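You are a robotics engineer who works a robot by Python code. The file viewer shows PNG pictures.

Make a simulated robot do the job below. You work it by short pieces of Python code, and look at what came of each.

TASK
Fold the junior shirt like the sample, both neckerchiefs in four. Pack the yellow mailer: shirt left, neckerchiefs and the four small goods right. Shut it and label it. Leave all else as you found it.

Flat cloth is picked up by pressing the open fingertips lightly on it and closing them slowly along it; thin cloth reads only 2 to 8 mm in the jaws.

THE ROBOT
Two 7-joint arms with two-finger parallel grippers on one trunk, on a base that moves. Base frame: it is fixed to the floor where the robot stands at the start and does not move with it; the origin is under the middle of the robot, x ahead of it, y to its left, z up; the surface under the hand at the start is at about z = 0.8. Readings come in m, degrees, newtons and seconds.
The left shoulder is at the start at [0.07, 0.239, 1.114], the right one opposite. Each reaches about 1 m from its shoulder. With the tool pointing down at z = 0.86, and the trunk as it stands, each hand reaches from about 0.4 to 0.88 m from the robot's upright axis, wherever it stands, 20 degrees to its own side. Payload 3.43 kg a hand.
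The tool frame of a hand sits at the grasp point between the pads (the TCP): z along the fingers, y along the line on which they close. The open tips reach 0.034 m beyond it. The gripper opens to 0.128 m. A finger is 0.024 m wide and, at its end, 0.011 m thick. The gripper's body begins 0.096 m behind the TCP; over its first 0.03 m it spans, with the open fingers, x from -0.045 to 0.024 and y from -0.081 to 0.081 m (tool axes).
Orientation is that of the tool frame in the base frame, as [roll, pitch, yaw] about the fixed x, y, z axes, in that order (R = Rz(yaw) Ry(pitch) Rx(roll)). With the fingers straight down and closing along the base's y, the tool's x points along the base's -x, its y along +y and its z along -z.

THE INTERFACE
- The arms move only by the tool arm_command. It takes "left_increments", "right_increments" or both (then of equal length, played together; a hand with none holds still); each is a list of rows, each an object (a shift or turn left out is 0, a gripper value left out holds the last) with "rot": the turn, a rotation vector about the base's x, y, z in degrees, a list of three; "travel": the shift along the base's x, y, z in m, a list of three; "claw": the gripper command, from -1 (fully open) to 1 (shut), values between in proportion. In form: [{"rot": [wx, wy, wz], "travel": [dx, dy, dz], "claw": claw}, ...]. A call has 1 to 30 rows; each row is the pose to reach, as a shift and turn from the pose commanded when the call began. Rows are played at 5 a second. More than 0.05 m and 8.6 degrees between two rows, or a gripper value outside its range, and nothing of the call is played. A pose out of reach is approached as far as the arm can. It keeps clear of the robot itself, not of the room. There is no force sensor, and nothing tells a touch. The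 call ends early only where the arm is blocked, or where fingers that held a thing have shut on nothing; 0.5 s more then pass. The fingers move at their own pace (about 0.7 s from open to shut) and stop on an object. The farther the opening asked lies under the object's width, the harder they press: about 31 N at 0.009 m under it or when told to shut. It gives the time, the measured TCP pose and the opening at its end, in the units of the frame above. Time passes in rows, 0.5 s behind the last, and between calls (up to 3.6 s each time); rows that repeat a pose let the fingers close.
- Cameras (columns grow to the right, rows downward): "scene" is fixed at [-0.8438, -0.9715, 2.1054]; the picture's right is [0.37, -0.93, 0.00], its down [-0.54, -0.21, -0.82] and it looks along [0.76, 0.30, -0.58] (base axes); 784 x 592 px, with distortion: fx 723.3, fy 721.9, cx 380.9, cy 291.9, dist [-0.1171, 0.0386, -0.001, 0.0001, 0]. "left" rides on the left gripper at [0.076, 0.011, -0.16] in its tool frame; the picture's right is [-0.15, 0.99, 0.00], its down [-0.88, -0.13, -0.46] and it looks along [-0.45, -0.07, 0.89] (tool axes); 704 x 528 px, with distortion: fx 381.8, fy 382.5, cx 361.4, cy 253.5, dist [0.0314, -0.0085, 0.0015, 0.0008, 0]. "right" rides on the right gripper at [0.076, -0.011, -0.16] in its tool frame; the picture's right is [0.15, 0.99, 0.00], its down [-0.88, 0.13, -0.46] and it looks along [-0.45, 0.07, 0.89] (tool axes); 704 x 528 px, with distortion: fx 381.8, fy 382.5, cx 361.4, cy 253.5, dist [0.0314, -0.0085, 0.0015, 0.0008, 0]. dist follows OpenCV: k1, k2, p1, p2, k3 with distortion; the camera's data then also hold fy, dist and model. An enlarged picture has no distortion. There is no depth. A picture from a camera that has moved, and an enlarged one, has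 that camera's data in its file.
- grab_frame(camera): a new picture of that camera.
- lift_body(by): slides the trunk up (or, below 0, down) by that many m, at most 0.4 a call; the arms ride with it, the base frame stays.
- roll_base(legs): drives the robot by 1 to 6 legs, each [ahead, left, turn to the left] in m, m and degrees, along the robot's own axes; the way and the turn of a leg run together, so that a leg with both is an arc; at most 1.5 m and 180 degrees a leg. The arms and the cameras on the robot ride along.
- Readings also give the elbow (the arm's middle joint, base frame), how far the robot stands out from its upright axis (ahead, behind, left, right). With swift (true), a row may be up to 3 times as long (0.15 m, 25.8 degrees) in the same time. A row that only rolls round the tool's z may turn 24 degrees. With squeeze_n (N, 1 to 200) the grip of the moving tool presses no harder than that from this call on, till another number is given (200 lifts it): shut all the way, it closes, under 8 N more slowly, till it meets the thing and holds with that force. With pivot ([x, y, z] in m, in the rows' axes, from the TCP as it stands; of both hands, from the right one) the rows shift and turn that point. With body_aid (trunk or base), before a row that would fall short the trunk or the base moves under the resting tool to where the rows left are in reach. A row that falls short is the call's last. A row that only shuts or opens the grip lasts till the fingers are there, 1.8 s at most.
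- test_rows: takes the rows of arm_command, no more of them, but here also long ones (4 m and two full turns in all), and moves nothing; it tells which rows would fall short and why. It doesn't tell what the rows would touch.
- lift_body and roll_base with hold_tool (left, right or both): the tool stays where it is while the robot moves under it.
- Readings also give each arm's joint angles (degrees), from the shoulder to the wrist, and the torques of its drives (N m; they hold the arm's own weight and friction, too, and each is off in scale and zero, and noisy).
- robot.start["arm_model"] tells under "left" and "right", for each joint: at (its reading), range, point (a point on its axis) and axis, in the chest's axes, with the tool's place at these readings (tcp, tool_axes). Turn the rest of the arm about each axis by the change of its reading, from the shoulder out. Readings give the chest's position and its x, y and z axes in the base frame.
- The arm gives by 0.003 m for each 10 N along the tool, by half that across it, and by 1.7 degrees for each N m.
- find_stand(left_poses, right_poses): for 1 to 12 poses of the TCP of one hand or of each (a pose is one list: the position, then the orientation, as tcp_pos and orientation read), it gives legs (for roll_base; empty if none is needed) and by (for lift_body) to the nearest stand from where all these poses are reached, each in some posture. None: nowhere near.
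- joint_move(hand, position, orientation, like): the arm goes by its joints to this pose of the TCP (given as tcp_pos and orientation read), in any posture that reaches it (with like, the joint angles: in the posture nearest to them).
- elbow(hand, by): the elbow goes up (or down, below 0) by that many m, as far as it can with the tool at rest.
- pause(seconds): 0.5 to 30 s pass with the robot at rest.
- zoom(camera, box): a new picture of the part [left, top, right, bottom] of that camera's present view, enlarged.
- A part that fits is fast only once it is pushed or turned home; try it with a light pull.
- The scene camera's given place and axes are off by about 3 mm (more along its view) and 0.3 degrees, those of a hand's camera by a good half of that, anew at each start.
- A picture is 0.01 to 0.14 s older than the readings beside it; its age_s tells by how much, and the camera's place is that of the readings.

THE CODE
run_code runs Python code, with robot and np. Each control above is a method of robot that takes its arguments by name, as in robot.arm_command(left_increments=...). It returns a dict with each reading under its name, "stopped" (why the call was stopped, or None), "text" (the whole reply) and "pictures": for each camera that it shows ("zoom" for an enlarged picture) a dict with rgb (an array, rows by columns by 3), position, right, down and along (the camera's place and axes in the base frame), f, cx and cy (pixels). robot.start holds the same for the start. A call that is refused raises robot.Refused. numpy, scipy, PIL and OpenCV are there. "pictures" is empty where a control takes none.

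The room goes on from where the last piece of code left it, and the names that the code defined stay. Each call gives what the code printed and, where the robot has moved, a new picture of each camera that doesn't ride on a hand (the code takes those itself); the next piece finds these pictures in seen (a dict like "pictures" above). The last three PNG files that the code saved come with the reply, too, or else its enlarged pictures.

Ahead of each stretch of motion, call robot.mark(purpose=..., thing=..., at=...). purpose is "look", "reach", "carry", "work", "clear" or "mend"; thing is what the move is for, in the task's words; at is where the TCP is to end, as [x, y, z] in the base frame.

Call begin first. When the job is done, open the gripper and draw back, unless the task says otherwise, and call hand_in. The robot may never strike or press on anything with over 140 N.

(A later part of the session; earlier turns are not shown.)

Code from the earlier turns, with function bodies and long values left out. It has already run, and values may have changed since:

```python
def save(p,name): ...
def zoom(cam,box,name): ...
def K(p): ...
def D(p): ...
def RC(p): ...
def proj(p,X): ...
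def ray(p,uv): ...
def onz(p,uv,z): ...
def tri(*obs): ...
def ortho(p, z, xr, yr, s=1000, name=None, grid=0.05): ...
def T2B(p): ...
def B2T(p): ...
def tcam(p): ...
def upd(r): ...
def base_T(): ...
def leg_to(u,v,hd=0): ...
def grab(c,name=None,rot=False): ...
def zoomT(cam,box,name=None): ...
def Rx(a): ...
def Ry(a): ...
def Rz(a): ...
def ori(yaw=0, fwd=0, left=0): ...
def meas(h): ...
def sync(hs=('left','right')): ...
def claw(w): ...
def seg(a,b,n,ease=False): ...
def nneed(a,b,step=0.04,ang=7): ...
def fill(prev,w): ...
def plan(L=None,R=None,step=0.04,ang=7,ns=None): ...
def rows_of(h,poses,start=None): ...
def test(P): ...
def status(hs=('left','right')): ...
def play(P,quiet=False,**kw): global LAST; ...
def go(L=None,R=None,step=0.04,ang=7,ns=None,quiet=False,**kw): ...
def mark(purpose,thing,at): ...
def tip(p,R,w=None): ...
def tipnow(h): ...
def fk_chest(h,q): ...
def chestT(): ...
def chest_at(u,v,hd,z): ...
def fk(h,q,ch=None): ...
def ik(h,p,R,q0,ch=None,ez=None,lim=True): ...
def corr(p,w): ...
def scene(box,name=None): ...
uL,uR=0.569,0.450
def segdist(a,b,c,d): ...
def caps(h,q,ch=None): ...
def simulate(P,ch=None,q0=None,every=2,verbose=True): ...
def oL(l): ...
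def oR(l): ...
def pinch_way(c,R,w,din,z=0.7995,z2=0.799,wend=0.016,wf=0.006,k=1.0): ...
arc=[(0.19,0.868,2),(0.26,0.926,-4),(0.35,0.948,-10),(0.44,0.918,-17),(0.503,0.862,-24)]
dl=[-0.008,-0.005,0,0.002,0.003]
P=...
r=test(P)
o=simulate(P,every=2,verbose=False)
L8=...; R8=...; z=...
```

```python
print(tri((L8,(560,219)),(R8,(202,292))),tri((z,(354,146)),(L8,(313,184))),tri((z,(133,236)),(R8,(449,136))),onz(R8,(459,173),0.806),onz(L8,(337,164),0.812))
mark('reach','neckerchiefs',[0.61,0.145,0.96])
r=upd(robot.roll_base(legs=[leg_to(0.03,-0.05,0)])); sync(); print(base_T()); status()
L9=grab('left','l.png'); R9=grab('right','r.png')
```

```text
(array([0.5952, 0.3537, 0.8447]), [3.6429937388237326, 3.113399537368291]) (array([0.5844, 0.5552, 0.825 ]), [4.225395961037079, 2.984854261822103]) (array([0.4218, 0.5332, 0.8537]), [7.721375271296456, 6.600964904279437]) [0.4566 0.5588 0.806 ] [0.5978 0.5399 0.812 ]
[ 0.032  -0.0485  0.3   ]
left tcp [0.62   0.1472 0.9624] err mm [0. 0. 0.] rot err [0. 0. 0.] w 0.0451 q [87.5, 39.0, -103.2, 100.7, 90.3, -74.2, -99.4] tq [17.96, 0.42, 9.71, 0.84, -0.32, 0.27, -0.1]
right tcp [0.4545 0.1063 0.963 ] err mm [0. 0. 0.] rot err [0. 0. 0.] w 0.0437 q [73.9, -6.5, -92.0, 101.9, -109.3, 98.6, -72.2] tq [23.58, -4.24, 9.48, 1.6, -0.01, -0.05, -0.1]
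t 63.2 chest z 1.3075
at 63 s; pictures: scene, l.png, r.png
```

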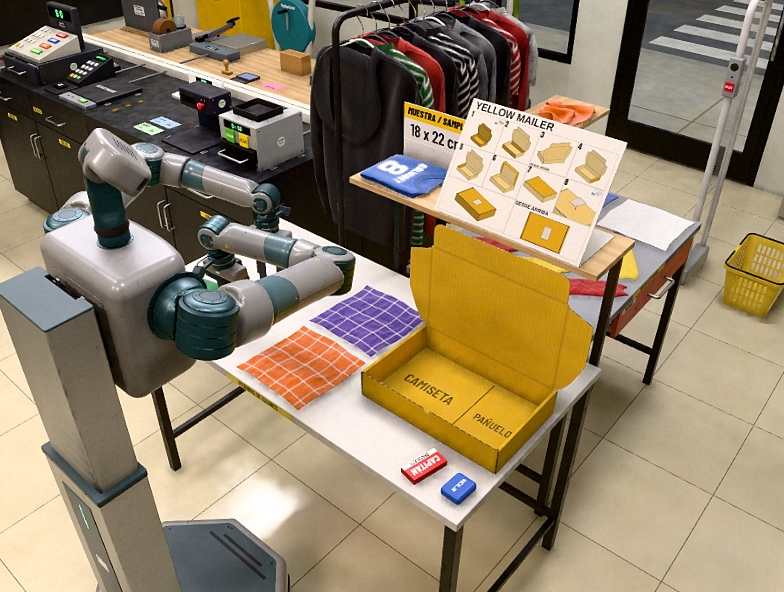

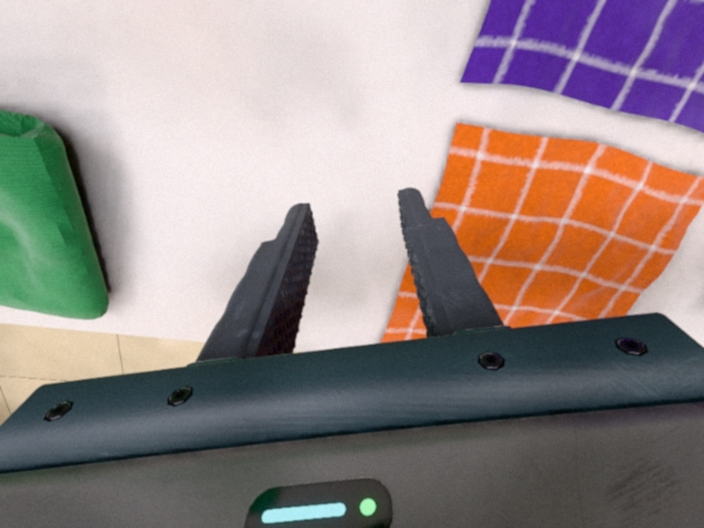

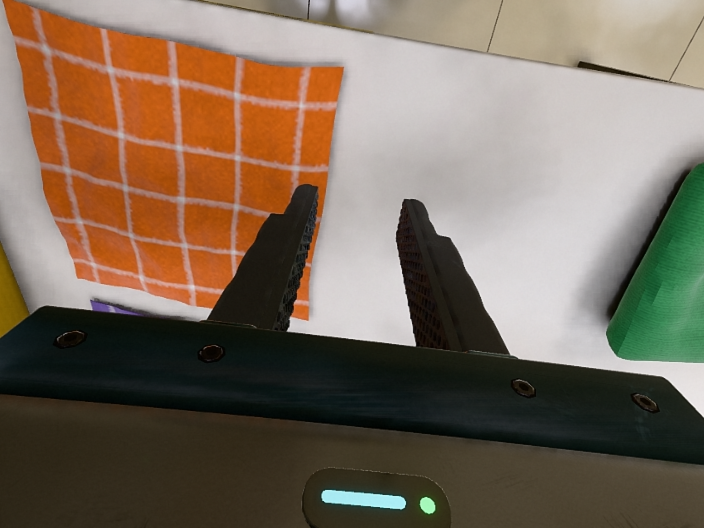

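```python
print([onz(R9,uv,0.803) for uv in [(343,67),(308,320),(77,277),(3,1)]],onz(L9,(457,123),0.803),onz(L9,(461,82),0.803))
Rg=ori(-90,-2,0)
P=plan(L=[tip([0.65,0.10,0.96],ori(-125,-3,-2),0.045)],R=[tip([0.58,-0.16,0.97],ori(-45,0,-5),0.045)],ang=8); r=test(P)
o=simulate(P,every=2,verbose=False); print(min(x[1] for x in o))
if 'every row' in r['text'] and min(x[1][0] for x in o)>0.02:
    mark('reach','neckerchiefs',[0.646,-0.158,0.86]); play(P)
    L10=grab('left','l.png'); R10=grab('right','r.png')
```

```text
[array([0.4015, 0.0697, 0.803 ]), array([0.6553, 0.0614, 0.803 ]), array([ 0.6482, -0.1894,  0.803 ]), array([ 0.3983, -0.1805,  0.803 ])] [0.6526 0.0659 0.803 ] [0.6819 0.0728 0.803 ]
every row is in reach
(np.float64(0.049814206544201246), 'body', 'body')
left tcp [0.6514 0.1027 0.9937] err mm [-0.4  1.5 -0.2] rot err [ 0.  -0.  -0.2] w 0.0451 q [91.4, 31.6, -102.9, 95.0, 93.5, -77.3, -62.9] tq [19.26, -0.25, 9.88, 0.43, -0.29, 0.26, -0.07]
right tcp [ 0.5798 -0.1553  1.0041] err mm [-0.2  1.7  0.2] rot err [ 0.1 -0.   0.1] w 0.0437 q [79.6, 28.3, -85.7, 109.3, -100.0, 97.2, -54.5] tq [26.01, -0.39, 8.75, 0.96, -0.09, 0.04, -0.02]
t 66.2 chest z 1.3019
at 66 s; pictures: scene, l.png, r.png
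```

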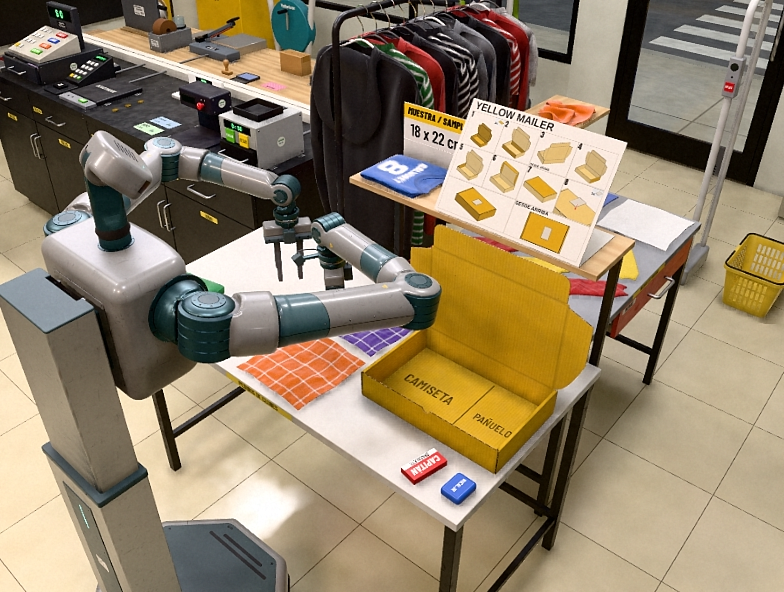

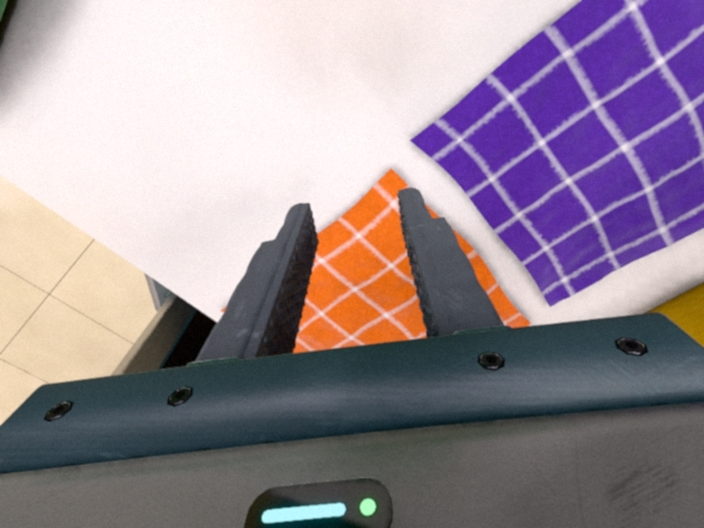

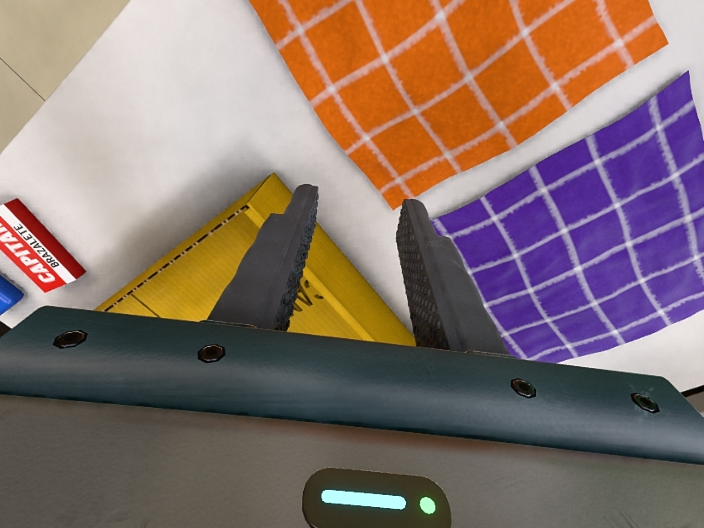

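```python
Rg=ori(-90,-2,0)
cL,cR=[0.646,0.037],[0.640,-0.162]
P=plan(L=[tip(cL+[0.86],Rg,0.038),tip(cL+[0.822],Rg,0.038)],R=[tip(cR+[0.86],Rg,0.038),tip(cR+[0.822],Rg,0.038)],ang=8,ns=[0,2]); r=test(P)
o=simulate(P,every=2,verbose=False); print(min(x[1] for x in o))
if 'every row' in r['text'] and min(x[1][0] for x in o)>0.015:
    play(P)
    L10=grab('left','l.png'); R10=grab('right','r.png')
```

```text
every row is in reach
(np.float64(0.04421243947397735), 'wrist', 'cam')
left tcp [0.6468 0.0381 0.8556] err mm [-0.4  1.1 -0.4] rot err [ 0.   0.1 -0.1] w 0.0392 q [79.9, 20.8, -107.2, 85.6, 83.4, -69.5, -23.1] tq [19.34, -0.05, 9.37, 1.68, -0.45, 0.25, -0.06]
right tcp [ 0.6406 -0.1604  0.8563] err mm [-0.6  1.6  0.3] rot err [ 0.1  0.2 -0.2] w 0.0377 q [66.2, 25.7, -85.4, 88.6, -109.5, 84.5, -26.6] tq [26.83, 1.05, 8.8, 3.25, 0.11, -0.05, -0.12]
t 68.6 chest z 1.3026
at 69 s; pictures: scene, l.png, r.png
```

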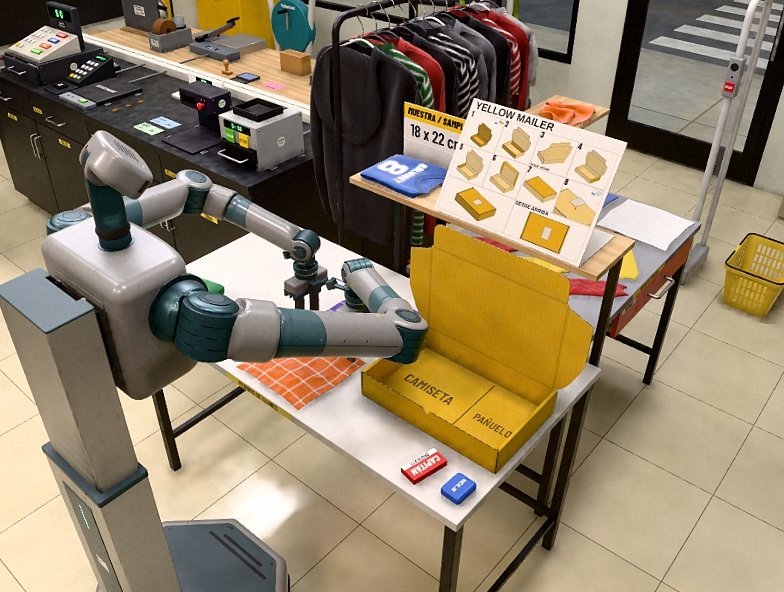

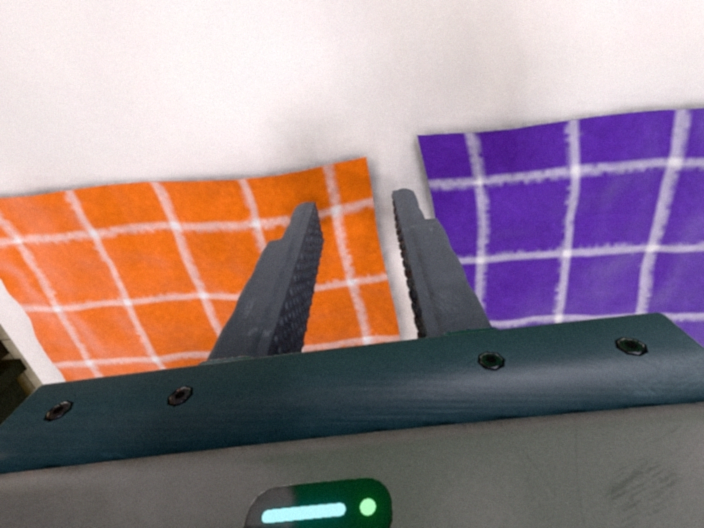

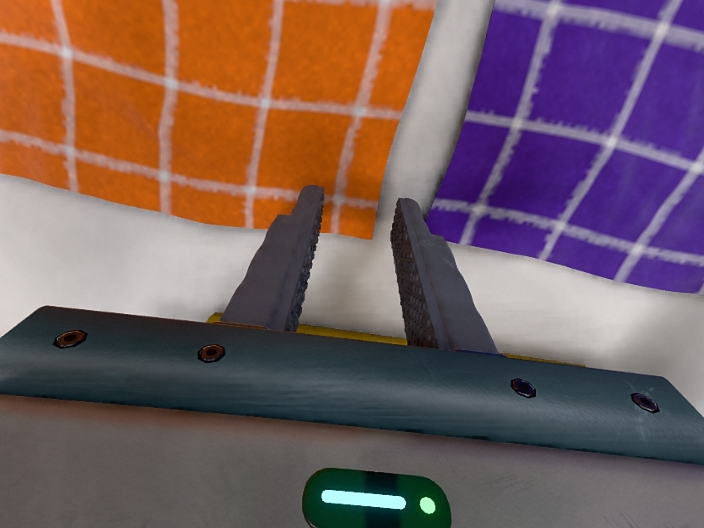

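```python
mark('work','neckerchiefs',[0.63,0.037,0.834])
go(L=pinch_way(cL,Rg,0.038,[-1,0],0.799,0.7985,0.014,0.003),R=pinch_way(cR,Rg,0.038,[-1,0],0.799,0.7985,0.014,0.003),ns=[1,2,4,1,1])
zl=zoomT('left',[230,100,490,320],'z1.png'); zr=zoomT('right',[230,100,490,320],'z2.png')
```

```text
left tcp [0.6294 0.037  0.8357] err mm [-0.2  0.   3.2] rot err [-0.2 -0.2 -0.1] w 0.0085 q [78.7, 21.1, -108.9, 87.7, 81.1, -67.3, -20.3] tq [16.01, 0.81, 6.62, 1.1, -0.23, -0.15, -0.14]
right tcp [ 0.6239 -0.1592  0.8357] err mm [0.2 2.8 3.2] rot err [-0.  -0.1 -0.2] w 0.0089 q [64.3, 26.2, -86.3, 90.4, -111.7, 83.2, -24.9] tq [22.55, 1.63, 5.33, 1.68, 0.33, 0.37, -0.09]
t 70.7 chest z 1.3021
at 71 s; pictures: scene, z1.png, z2.png
```

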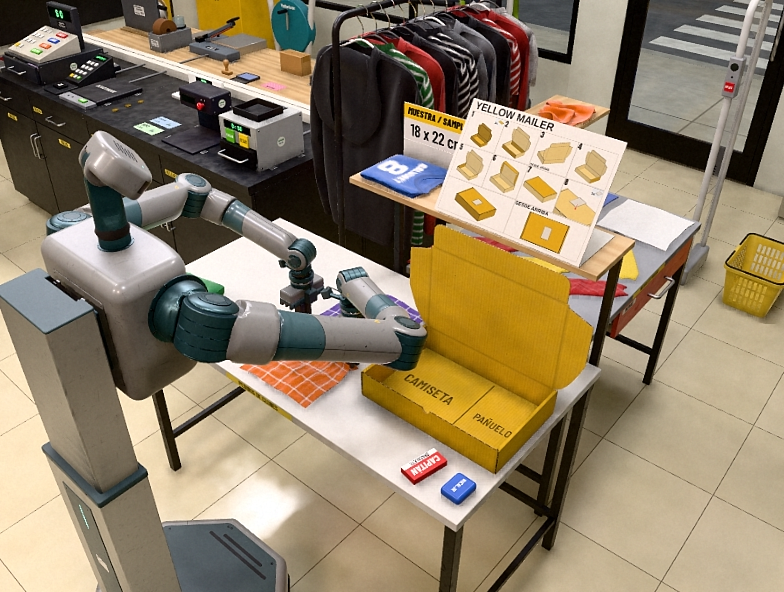

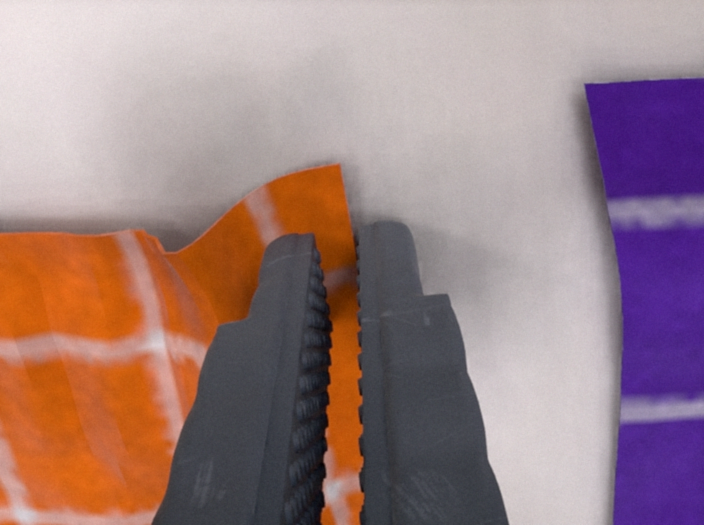

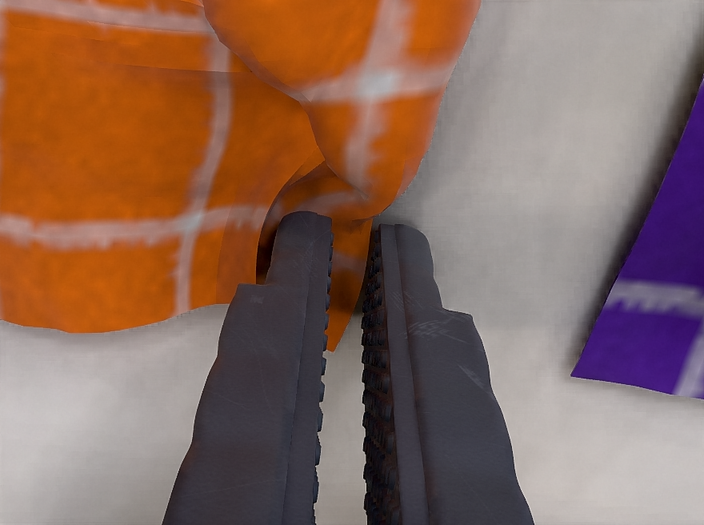

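```python
L10=grab('left','l.png'); R10=grab('right','r.png')
z=scene([240,290,380,420],'z3.png')
print(robot.grab_frame(camera='left')['text'])
```

```text
taken
at 71 s; pictures: l.png, r.png, z3.png
```

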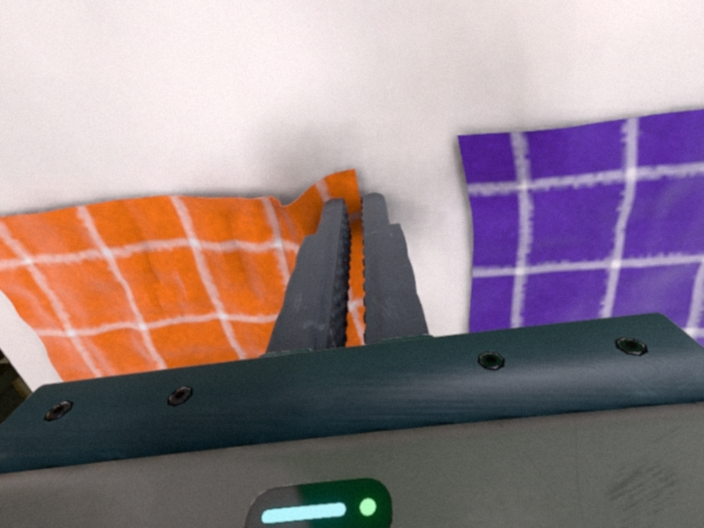

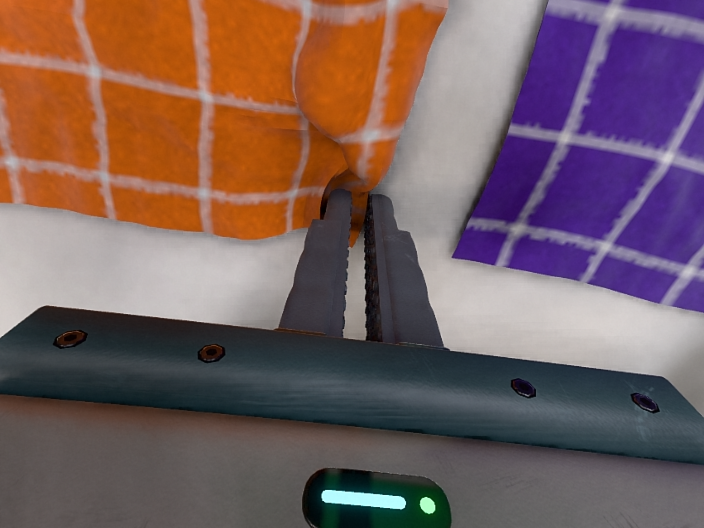

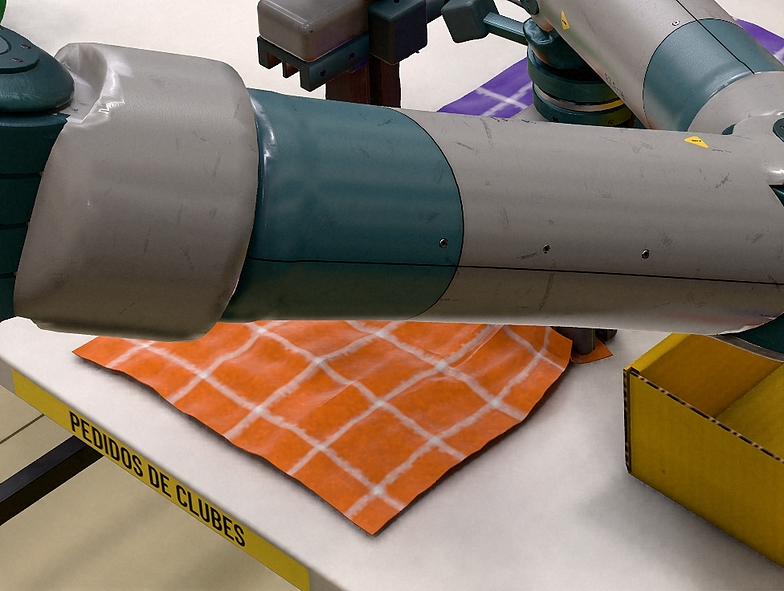

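```python
Rg=ori(-90,0,0)
mark('mend','neckerchiefs',[0.63,0.037,0.855])
go(L=[tip([0.629,0.037,0.808],Rg,0.016),tip([0.63,0.037,0.822],Rg,0.05)],R=[tip([0.623,-0.162,0.808],Rg,0.016),tip([0.624,-0.162,0.822],Rg,0.05)],ns=[1,2])
L10=grab('left','l.png'); R10=grab('right','r.png')
```

```text
left tcp [0.6296 0.0387 0.8559] err mm [-0.4  1.7 -0.1] rot err [0.1 0.1 0.1] w 0.0503 q [80.5, 22.2, -108.5, 91.2, 79.8, -68.4, -17.6] tq [19.43, -0.57, 9.46, 1.24, -0.31, 0.14, 0.03]
right tcp [ 0.6233 -0.16    0.8557] err mm [-0.7  2.  -0.3] rot err [-0.  -0.1 -0.1] w 0.05 q [65.5, 27.4, -86.0, 94.2, -112.6, 84.2, -22.5] tq [26.46, 1.82, 8.77, 3.24, 0.14, 0.06, 0.06]
t 71.9 chest z 1.302
at 72 s; pictures: scene, l.png, r.png
```

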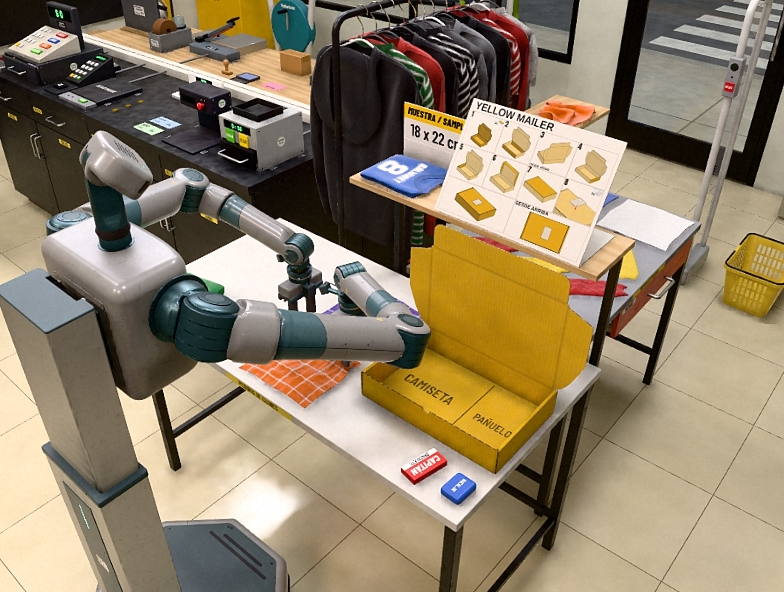

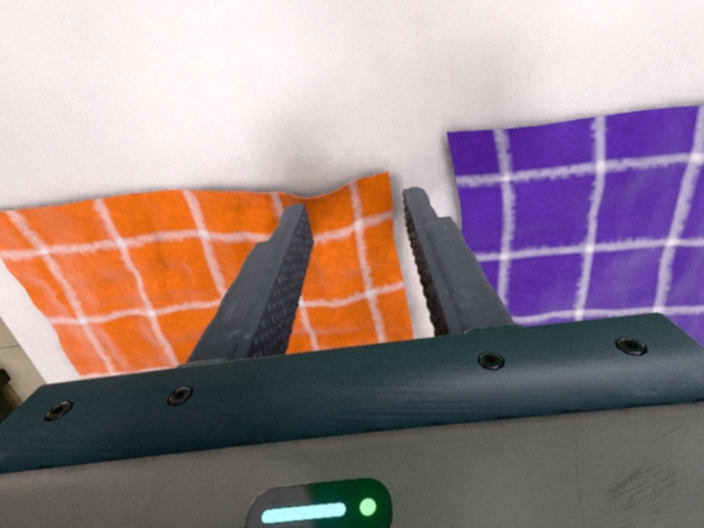

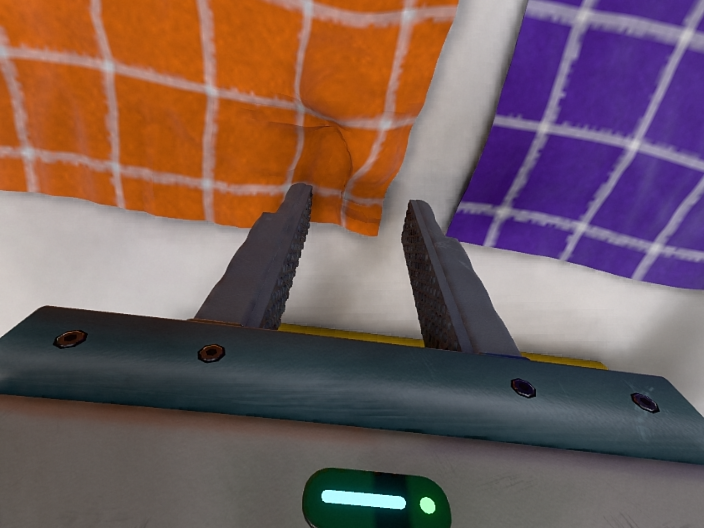

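```python
print([onz(L10,uv,0.803) for uv in [(388,171),(393,220)]],[onz(R10,uv,0.803) for uv in [(378,236),(385,195)]])
eL=onz(L10,(393,215),0.803); eR=onz(R10,(383,205),0.803)
Rg=ori(-90,0.3,0)
cL=[eL[0]+0.007-0.024,0.032]; cR=[eR[0]+0.007-0.024,-0.160]
mark('work','neckerchiefs',[0.61,0.033,0.834])
go(L=pinch_way(cL,Rg,0.048,[-1,0],0.7985,0.7985,0.014,0.003),R=pinch_way(cR,Rg,0.048,[-1,0],0.7985,0.7985,0.014,0.003),ns=[1,2,6,1,1])
zl=zoomT('left',[230,100,490,320],'z1.png'); zr=zoomT('right',[230,100,490,320],'z2.png')
```

```text
[array([0.6468, 0.0554, 0.803 ]), array([0.6464, 0.0255, 0.803 ])] [array([ 0.6366, -0.1802,  0.803 ]), array([ 0.6363, -0.1538,  0.803 ])]
left tcp [0.6083 0.0327 0.8372] err mm [1.2 0.7 4.7] rot err [ 0.  -0.4 -0. ] w 0.007 q [78.4, 22.2, -109.2, 94.0, 75.8, -67.5, -13.6] tq [13.85, -0.26, 5.68, 1.72, 0.38, -0.05, -0.1]
right tcp [ 0.5971 -0.1579  0.8351] err mm [0.6 2.1 2.6] rot err [ 0.  -0.  -0.1] w 0.0022 q [63.1, 28.1, -87.2, 97.4, -115.3, 83.1, -19.5] tq [21.68, 1.72, 5.71, 2.57, 0.26, 0.18, -0.02]
t 74.4 chest z 1.3021
at 74 s; pictures: scene, z1.png, z2.png
```

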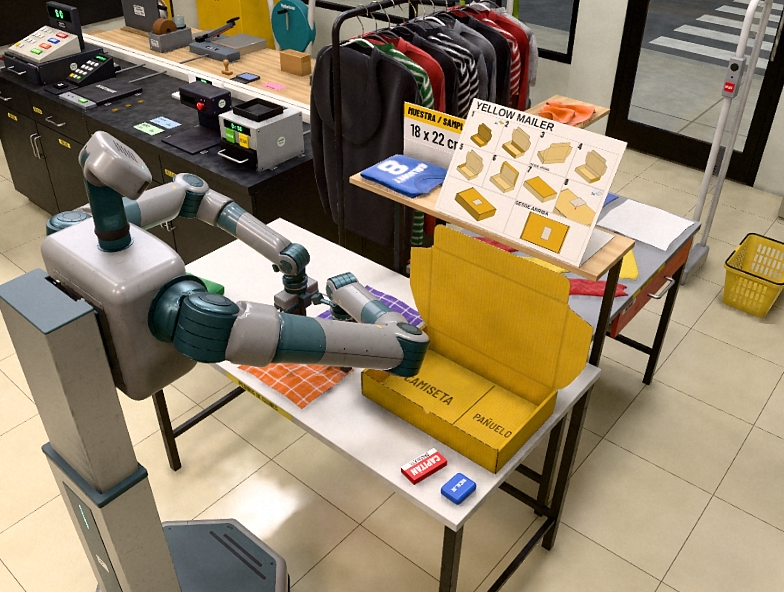

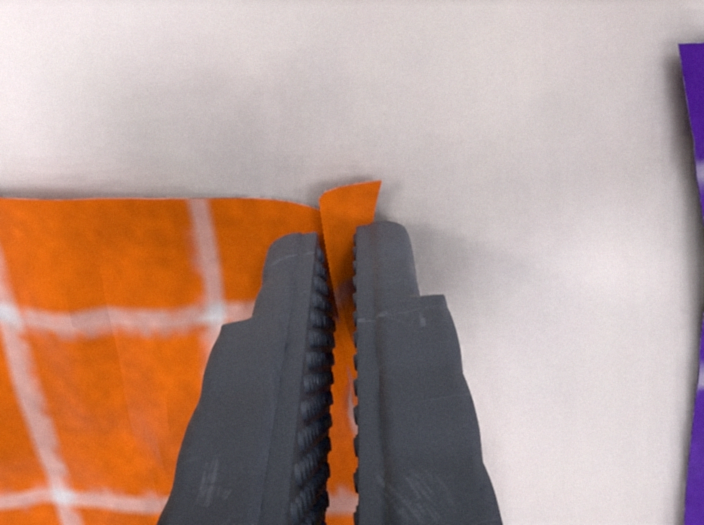

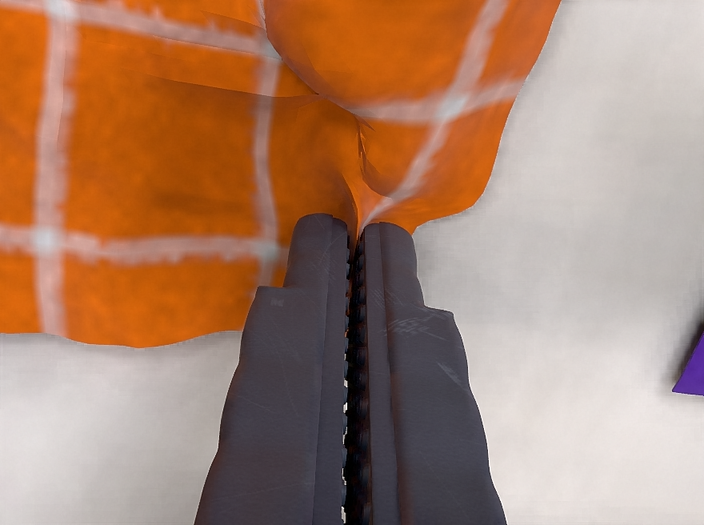

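```python
z=scene([225,330,375,420],'z3.png')
g=z['rgb'].astype(int); m=(g[...,0]>170)&(g[...,1]<150)&(g[...,2]<90)&(g[...,0]-g[...,1]>75)
ys,xs=np.nonzero(m); i=np.argmax(ys); j=np.argmin(xs); print((xs[i],ys[i]),onz(z,(xs[i],ys[i]),0.803),(xs[j],ys[j]),onz(z,(xs[j],ys[j]),0.803))
```

```text
(np.int64(403), np.int64(470)) [ 0.4081 -0.1782  0.803 ] (np.int64(68), np.int64(254)) [0.4065 0.0711 0.803 ]
at 74 s; pictures: z3.png
```

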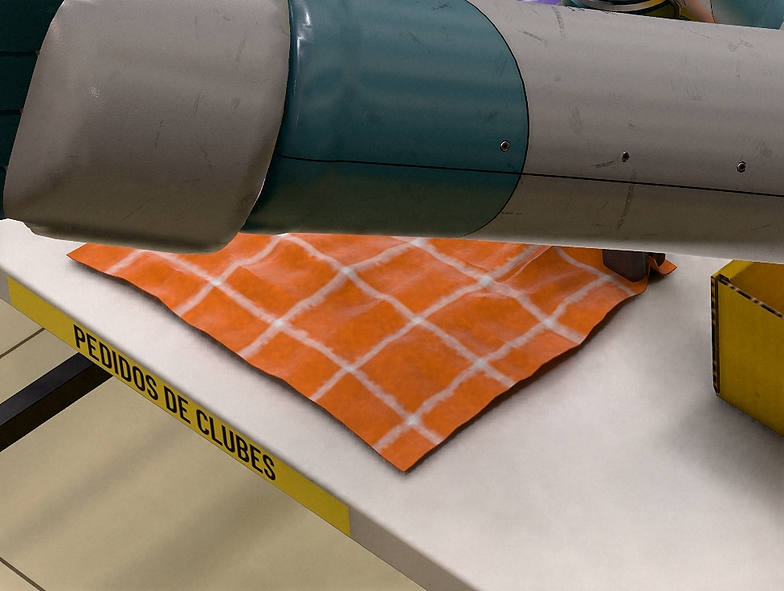

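```python
arc=[(0.592,0.842,2),(0.548,0.872,7),(0.495,0.866,14),(0.45,0.825,20)]
vl=[0.034,0.037,0.041,0.043]; vr=[-0.16,-0.159,-0.158,-0.158]
P=plan(L=[tip([u+0.003,v,z],ori(-90,f,0),0) for (u,z,f),v in zip(arc,vl)],R=[tip([u-0.002,v,z],ori(-90,f,0),0) for (u,z,f),v in zip(arc,vr)],step=0.028); r=test(P)
o=simulate(P,every=2,verbose=False); print(min(x[1] for x in o))
if 'every row' in r['text'] and min(x[1][0] for x in o)>0.015:
    mark('work','neckerchiefs',P['left'][-1][0]); play(P)
    L10=grab('left','l.png'); R10=grab('right','r.png')
    z=scene([225,300,375,420],'z3.png')
```

```text
every row is in reach
(np.float64(0.039131376767296305), 'wrist', 'cam')
left tcp [0.4409 0.0448 0.8567] err mm [-0.5  1.8 -0.2] rot err [ 0.1 -0.  -0. ] w 0.0019 q [73.9, 24.8, -118.4, 133.8, 36.4, -86.5, 29.5] tq [14.1, -0.37, 7.21, 4.55, -0.93, 0.0, -0.01]
right tcp [ 0.4354 -0.1565  0.8573] err mm [-1.   1.5  0.4] rot err [0.2 0.2 0. ] w 0.0022 q [55.1, 32.4, -97.3, 135.6, -148.7, 97.8, 12.2] tq [18.69, 1.89, 6.3, 5.16, -0.33, -0.01, -0.11]
t 77.7 chest z 1.3015
at 78 s; pictures: scene, l.png, r.png, z3.png
```

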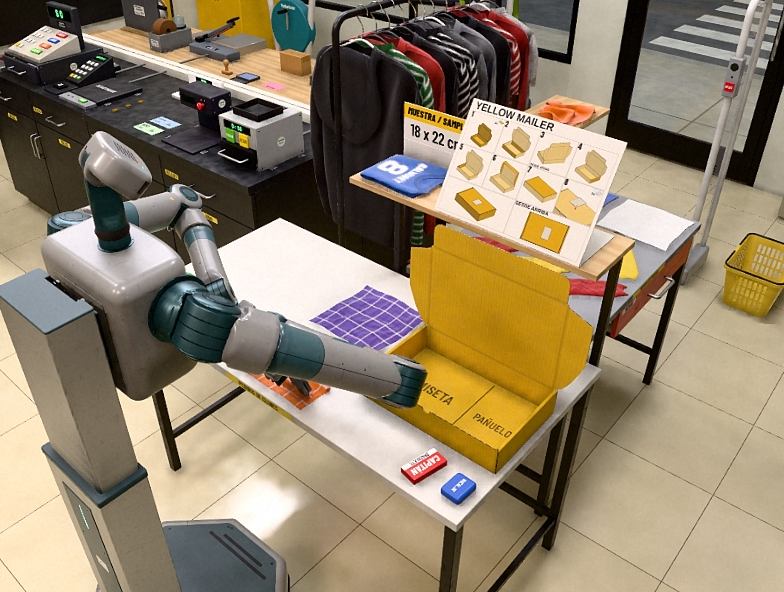

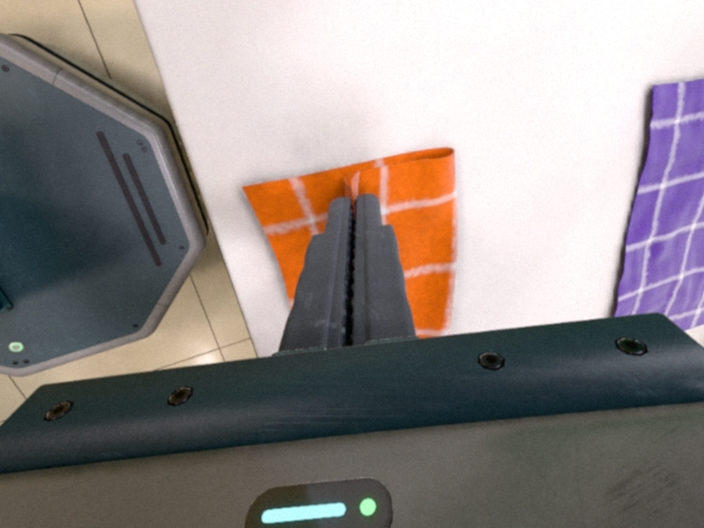

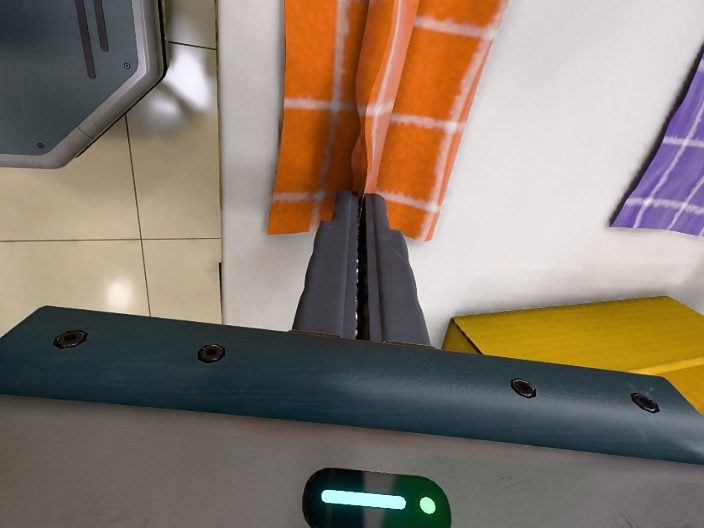

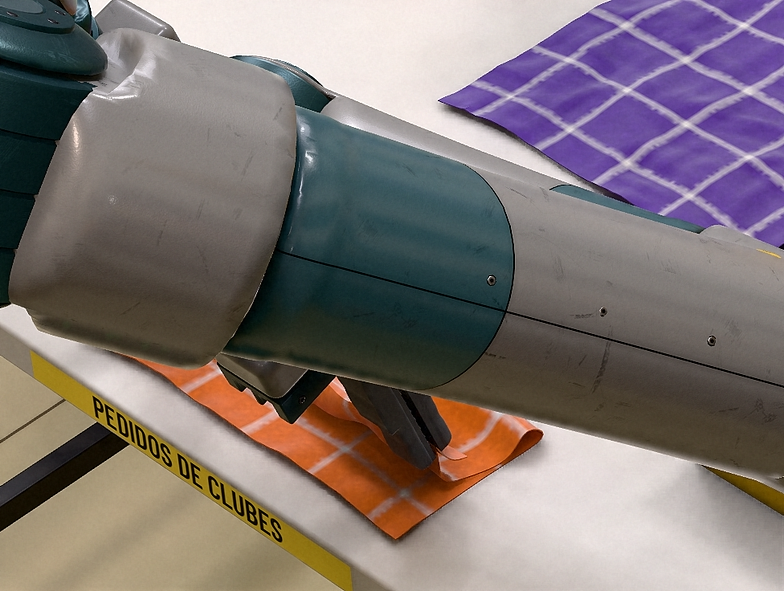

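```python
way=[(0.437,0.824,15,0.036),(0.412,0.822,7,0.04),(0.405,0.85,3,0.04),(0.43,0.89,0,0.045)]
P=plan(L=[tip([u+0.003,0.043,z],ori(-90,f,0),w) for u,z,f,w in way],R=[tip([u-0.002,-0.158,z],ori(-90,f,0),w) for u,z,f,w in way],ns=[2,2,1,1]); r=test(P)
if 'every row' in r['text']:
    mark('clear','neckerchiefs',P['left'][-1][0]); play(P)
    L10=grab('left','l.png'); R10=grab('right','r.png')
    z=scene([225,300,375,420],'z3.png')
```

```text
every row is in reach
left tcp [0.4324 0.0453 0.924 ] err mm [-0.6  2.3  0. ] rot err [-0.3  0.2 -0. ] w 0.0448 q [83.8, 28.5, -109.6, 131.0, 70.6, -76.7, 15.6] tq [15.87, -0.11, 8.45, 3.24, -0.34, 0.14, 0.04]
right tcp [ 0.4274 -0.1566  0.9246] err mm [-0.6  1.4  0.6] rot err [-0.   0.1 -0. ] w 0.0451 q [63.4, 32.9, -86.2, 132.8, -113.9, 97.0, 7.8] tq [21.12, 1.16, 7.68, 3.59, 0.04, 0.07, 0.01]
t 79.5 chest z 1.3013
at 79 s; pictures: scene, l.png, r.png, z3.png
```

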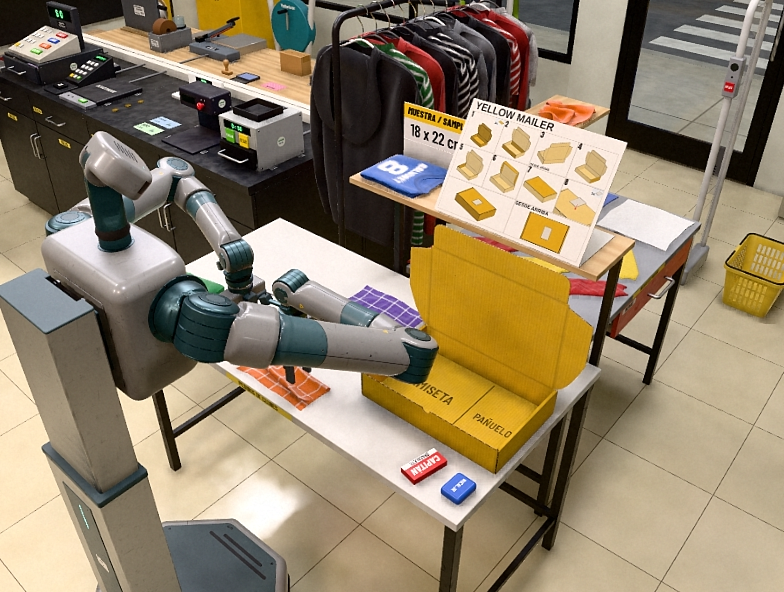

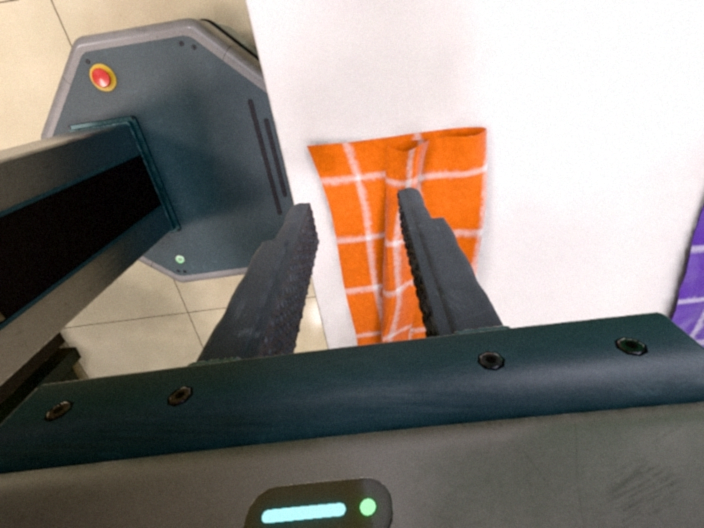

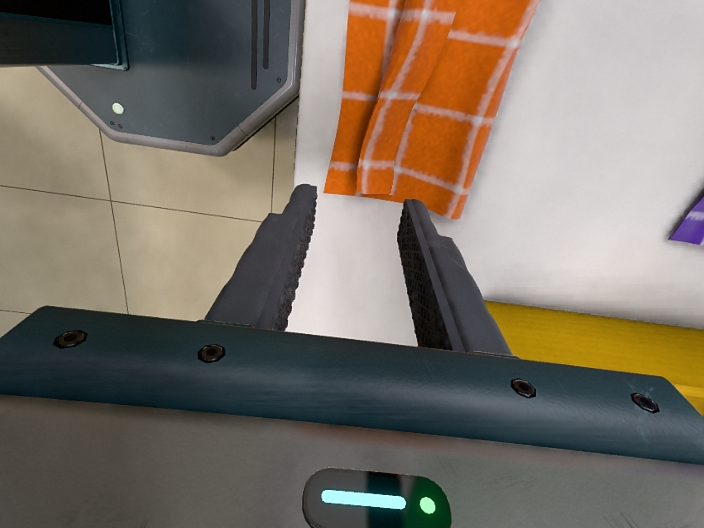

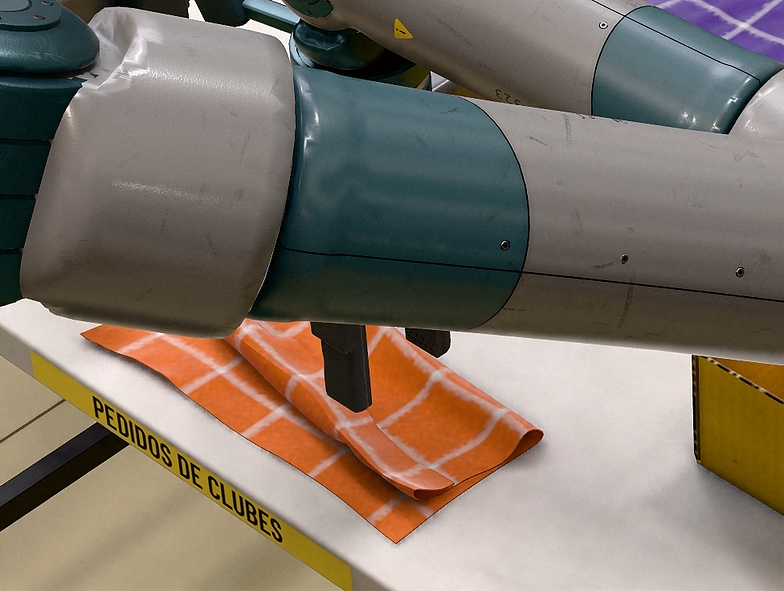

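```python
zr=zoomT('right',[300,80,500,230],'z1.png'); zl=zoomT('left',[290,110,500,270],'z2.png'); z2=scene([285,370,340,412],'z3.png')
```

```text
at 79 s; pictures: z1.png, z2.png, z3.png
```

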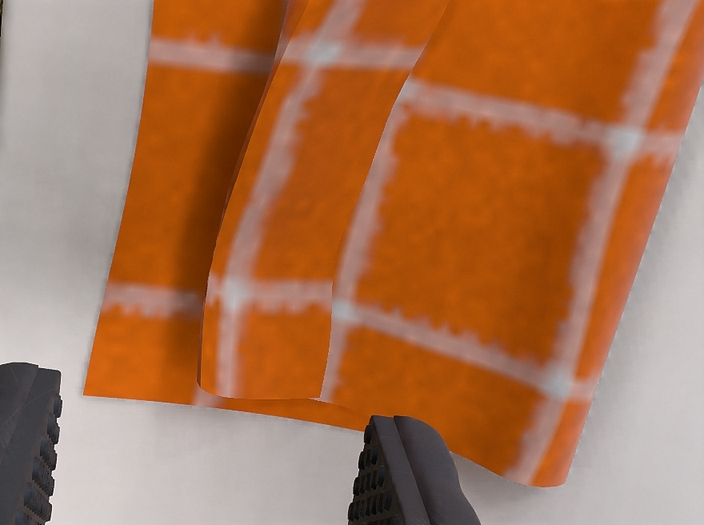

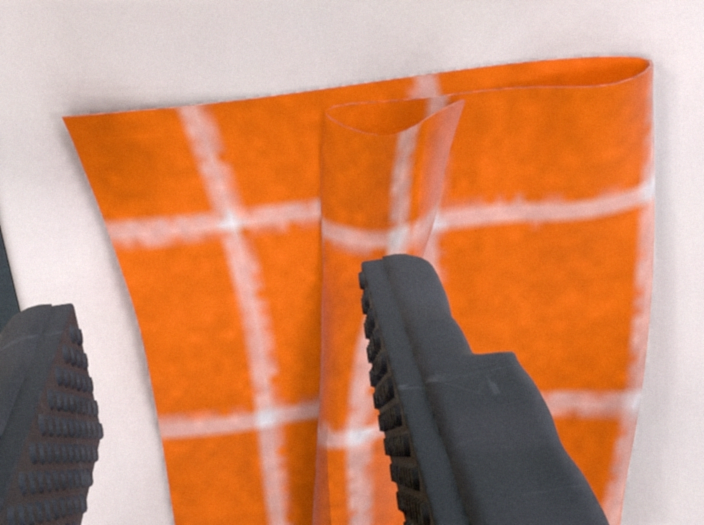

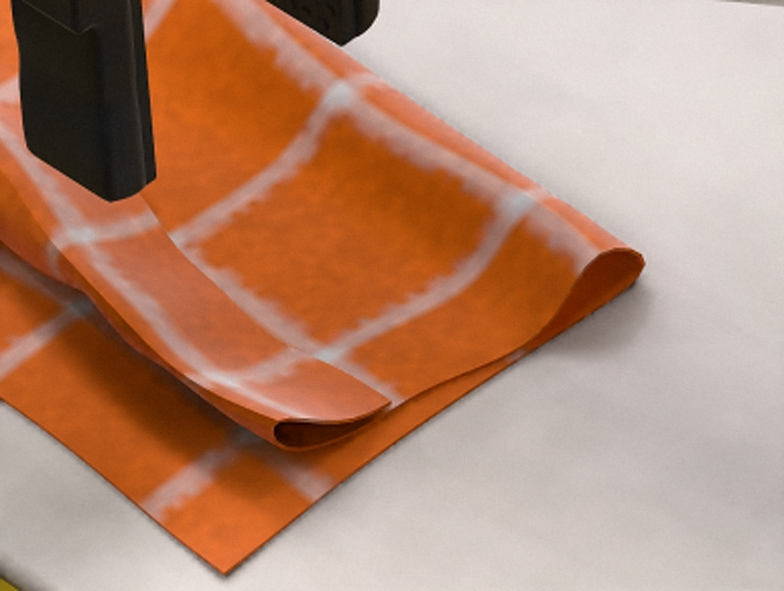

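```python
c0=tri((zr,(84,395)),(z2,(226,575))); print('corner',c0)
print('lip corner',tri((zr,(322,399)),(z2,(390,403))))
print('lip cross',tri((zr,(232,298)),(z2,(228,380))))
print('top cross',tri((zr,(342,310)),(z2,(325,357))))
print('lip cross2',tri((zr,(323,52)),(z2,(75,236))))
print('top cross fold',tri((zr,(556,385)),(z2,(516,207))))
print('crease',tri((zr,(199,385)),(z2,(273,432))))
ortho(L10,0.81,(0.36,0.58),(-0.2,0.1),2500,'o1.png',0.02);
ortho(R10,0.81,(0.36,0.58),(-0.2,0.1),2500,'o2.png',0.02);
```

```text
corner (array([ 0.4015, -0.1792,  0.8001]), [3.8061531192306597, 4.789418888831238])
lip corner (array([ 0.4528, -0.1715,  0.8016]), [0.46550661052774955, 0.8058098425526445])
lip cross (array([ 0.4304, -0.1507,  0.8104]), [5.630178504528947, 6.463401893365311])
top cross (array([ 0.4541, -0.1521,  0.8001]), [3.1940248228275623, 3.9106960044207995])
lip cross2 (array([ 0.4395, -0.1014,  0.811 ]), [1.5276145518230368, 1.7406807211114306])
top cross fold (array([ 0.5003, -0.1585,  0.81  ]), [0.6429869779785965, 0.965082693284904])
crease (array([ 0.4255, -0.169 ,  0.8124]), [1.360157510230708, 1.7877563882563734])
at 79 s; pictures: o1.png, o2.png
```

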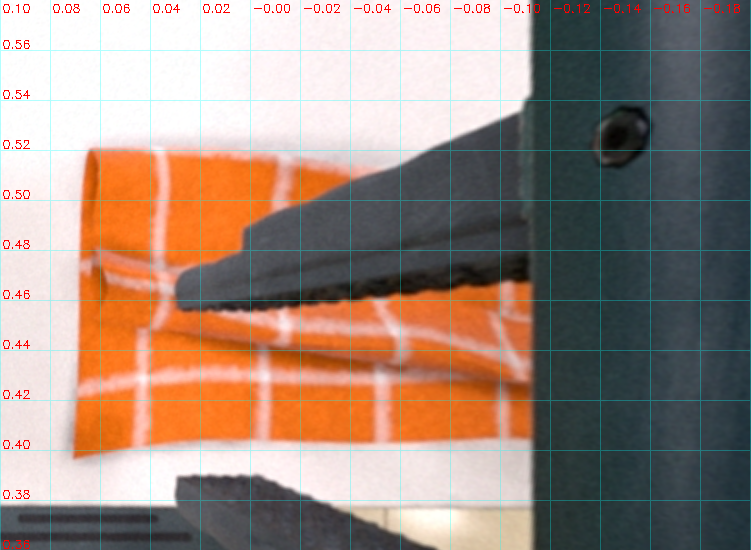

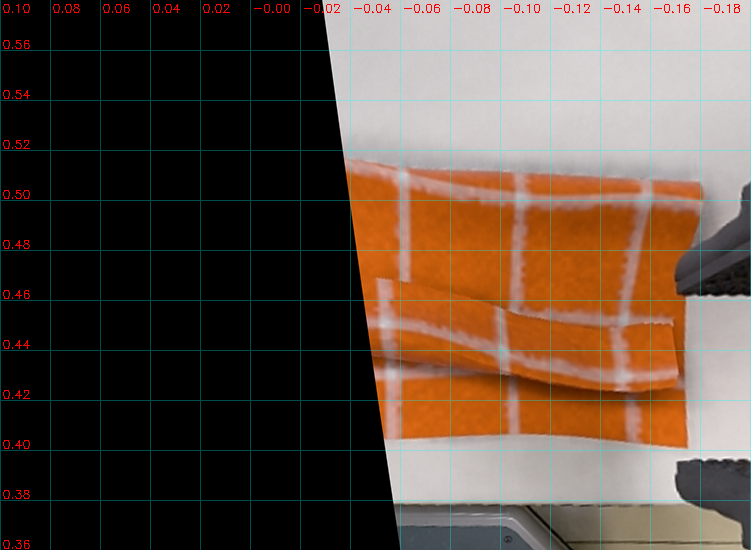

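```python
Rg=ori(-90,0,0)
wl=[(0.497,0.83),(0.488,0.8065),(0.405,0.8065),(0.40,0.83),(0.43,0.885)]
wr=[(0.473,0.83),(0.464,0.806),(0.386,0.806),(0.385,0.83),(0.425,0.885)]
P=plan(L=[tip([u,0.032,z],Rg,0.0) for u,z in wl],R=[tip([u,-0.152,z],Rg,0.0) for u,z in wr],ns=[3,2,5,1,2]); r=test(P)
o=simulate(P,every=3,verbose=False); print(min(x[1] for x in o))
if 'every row' in r['text']:
    mark('mend','neckerchiefs',[0.405,0.032,0.84]); play(P)
    L10=grab('left','l.png'); R10=grab('right','r.png')
    z=scene([225,300,375,420],'z3.png')
```

```text
every row is in reach
(np.float64(0.02923971744060831), 'wrist', 'cam')
left tcp [0.4293 0.0339 0.9186] err mm [-0.7  1.9 -0.4] rot err [-0.  0. -0.] w 0.0 q [82.8, 26.5, -109.5, 130.3, 69.8, -77.4, 17.0] tq [15.77, -0.45, 8.38, 2.97, -0.39, 0.17, -0.08]
right tcp [ 0.4241 -0.1506  0.9191] err mm [-0.9  1.4  0.1] rot err [-0.1  0.3 -0. ] w 0.0 q [62.5, 31.9, -86.3, 132.3, -114.7, 97.3, 8.2] tq [21.19, 1.23, 7.68, 3.23, 0.1, 0.08, -0.01]
t 82.6 chest z 1.3018
at 83 s; pictures: scene, l.png, r.png, z3.png
```

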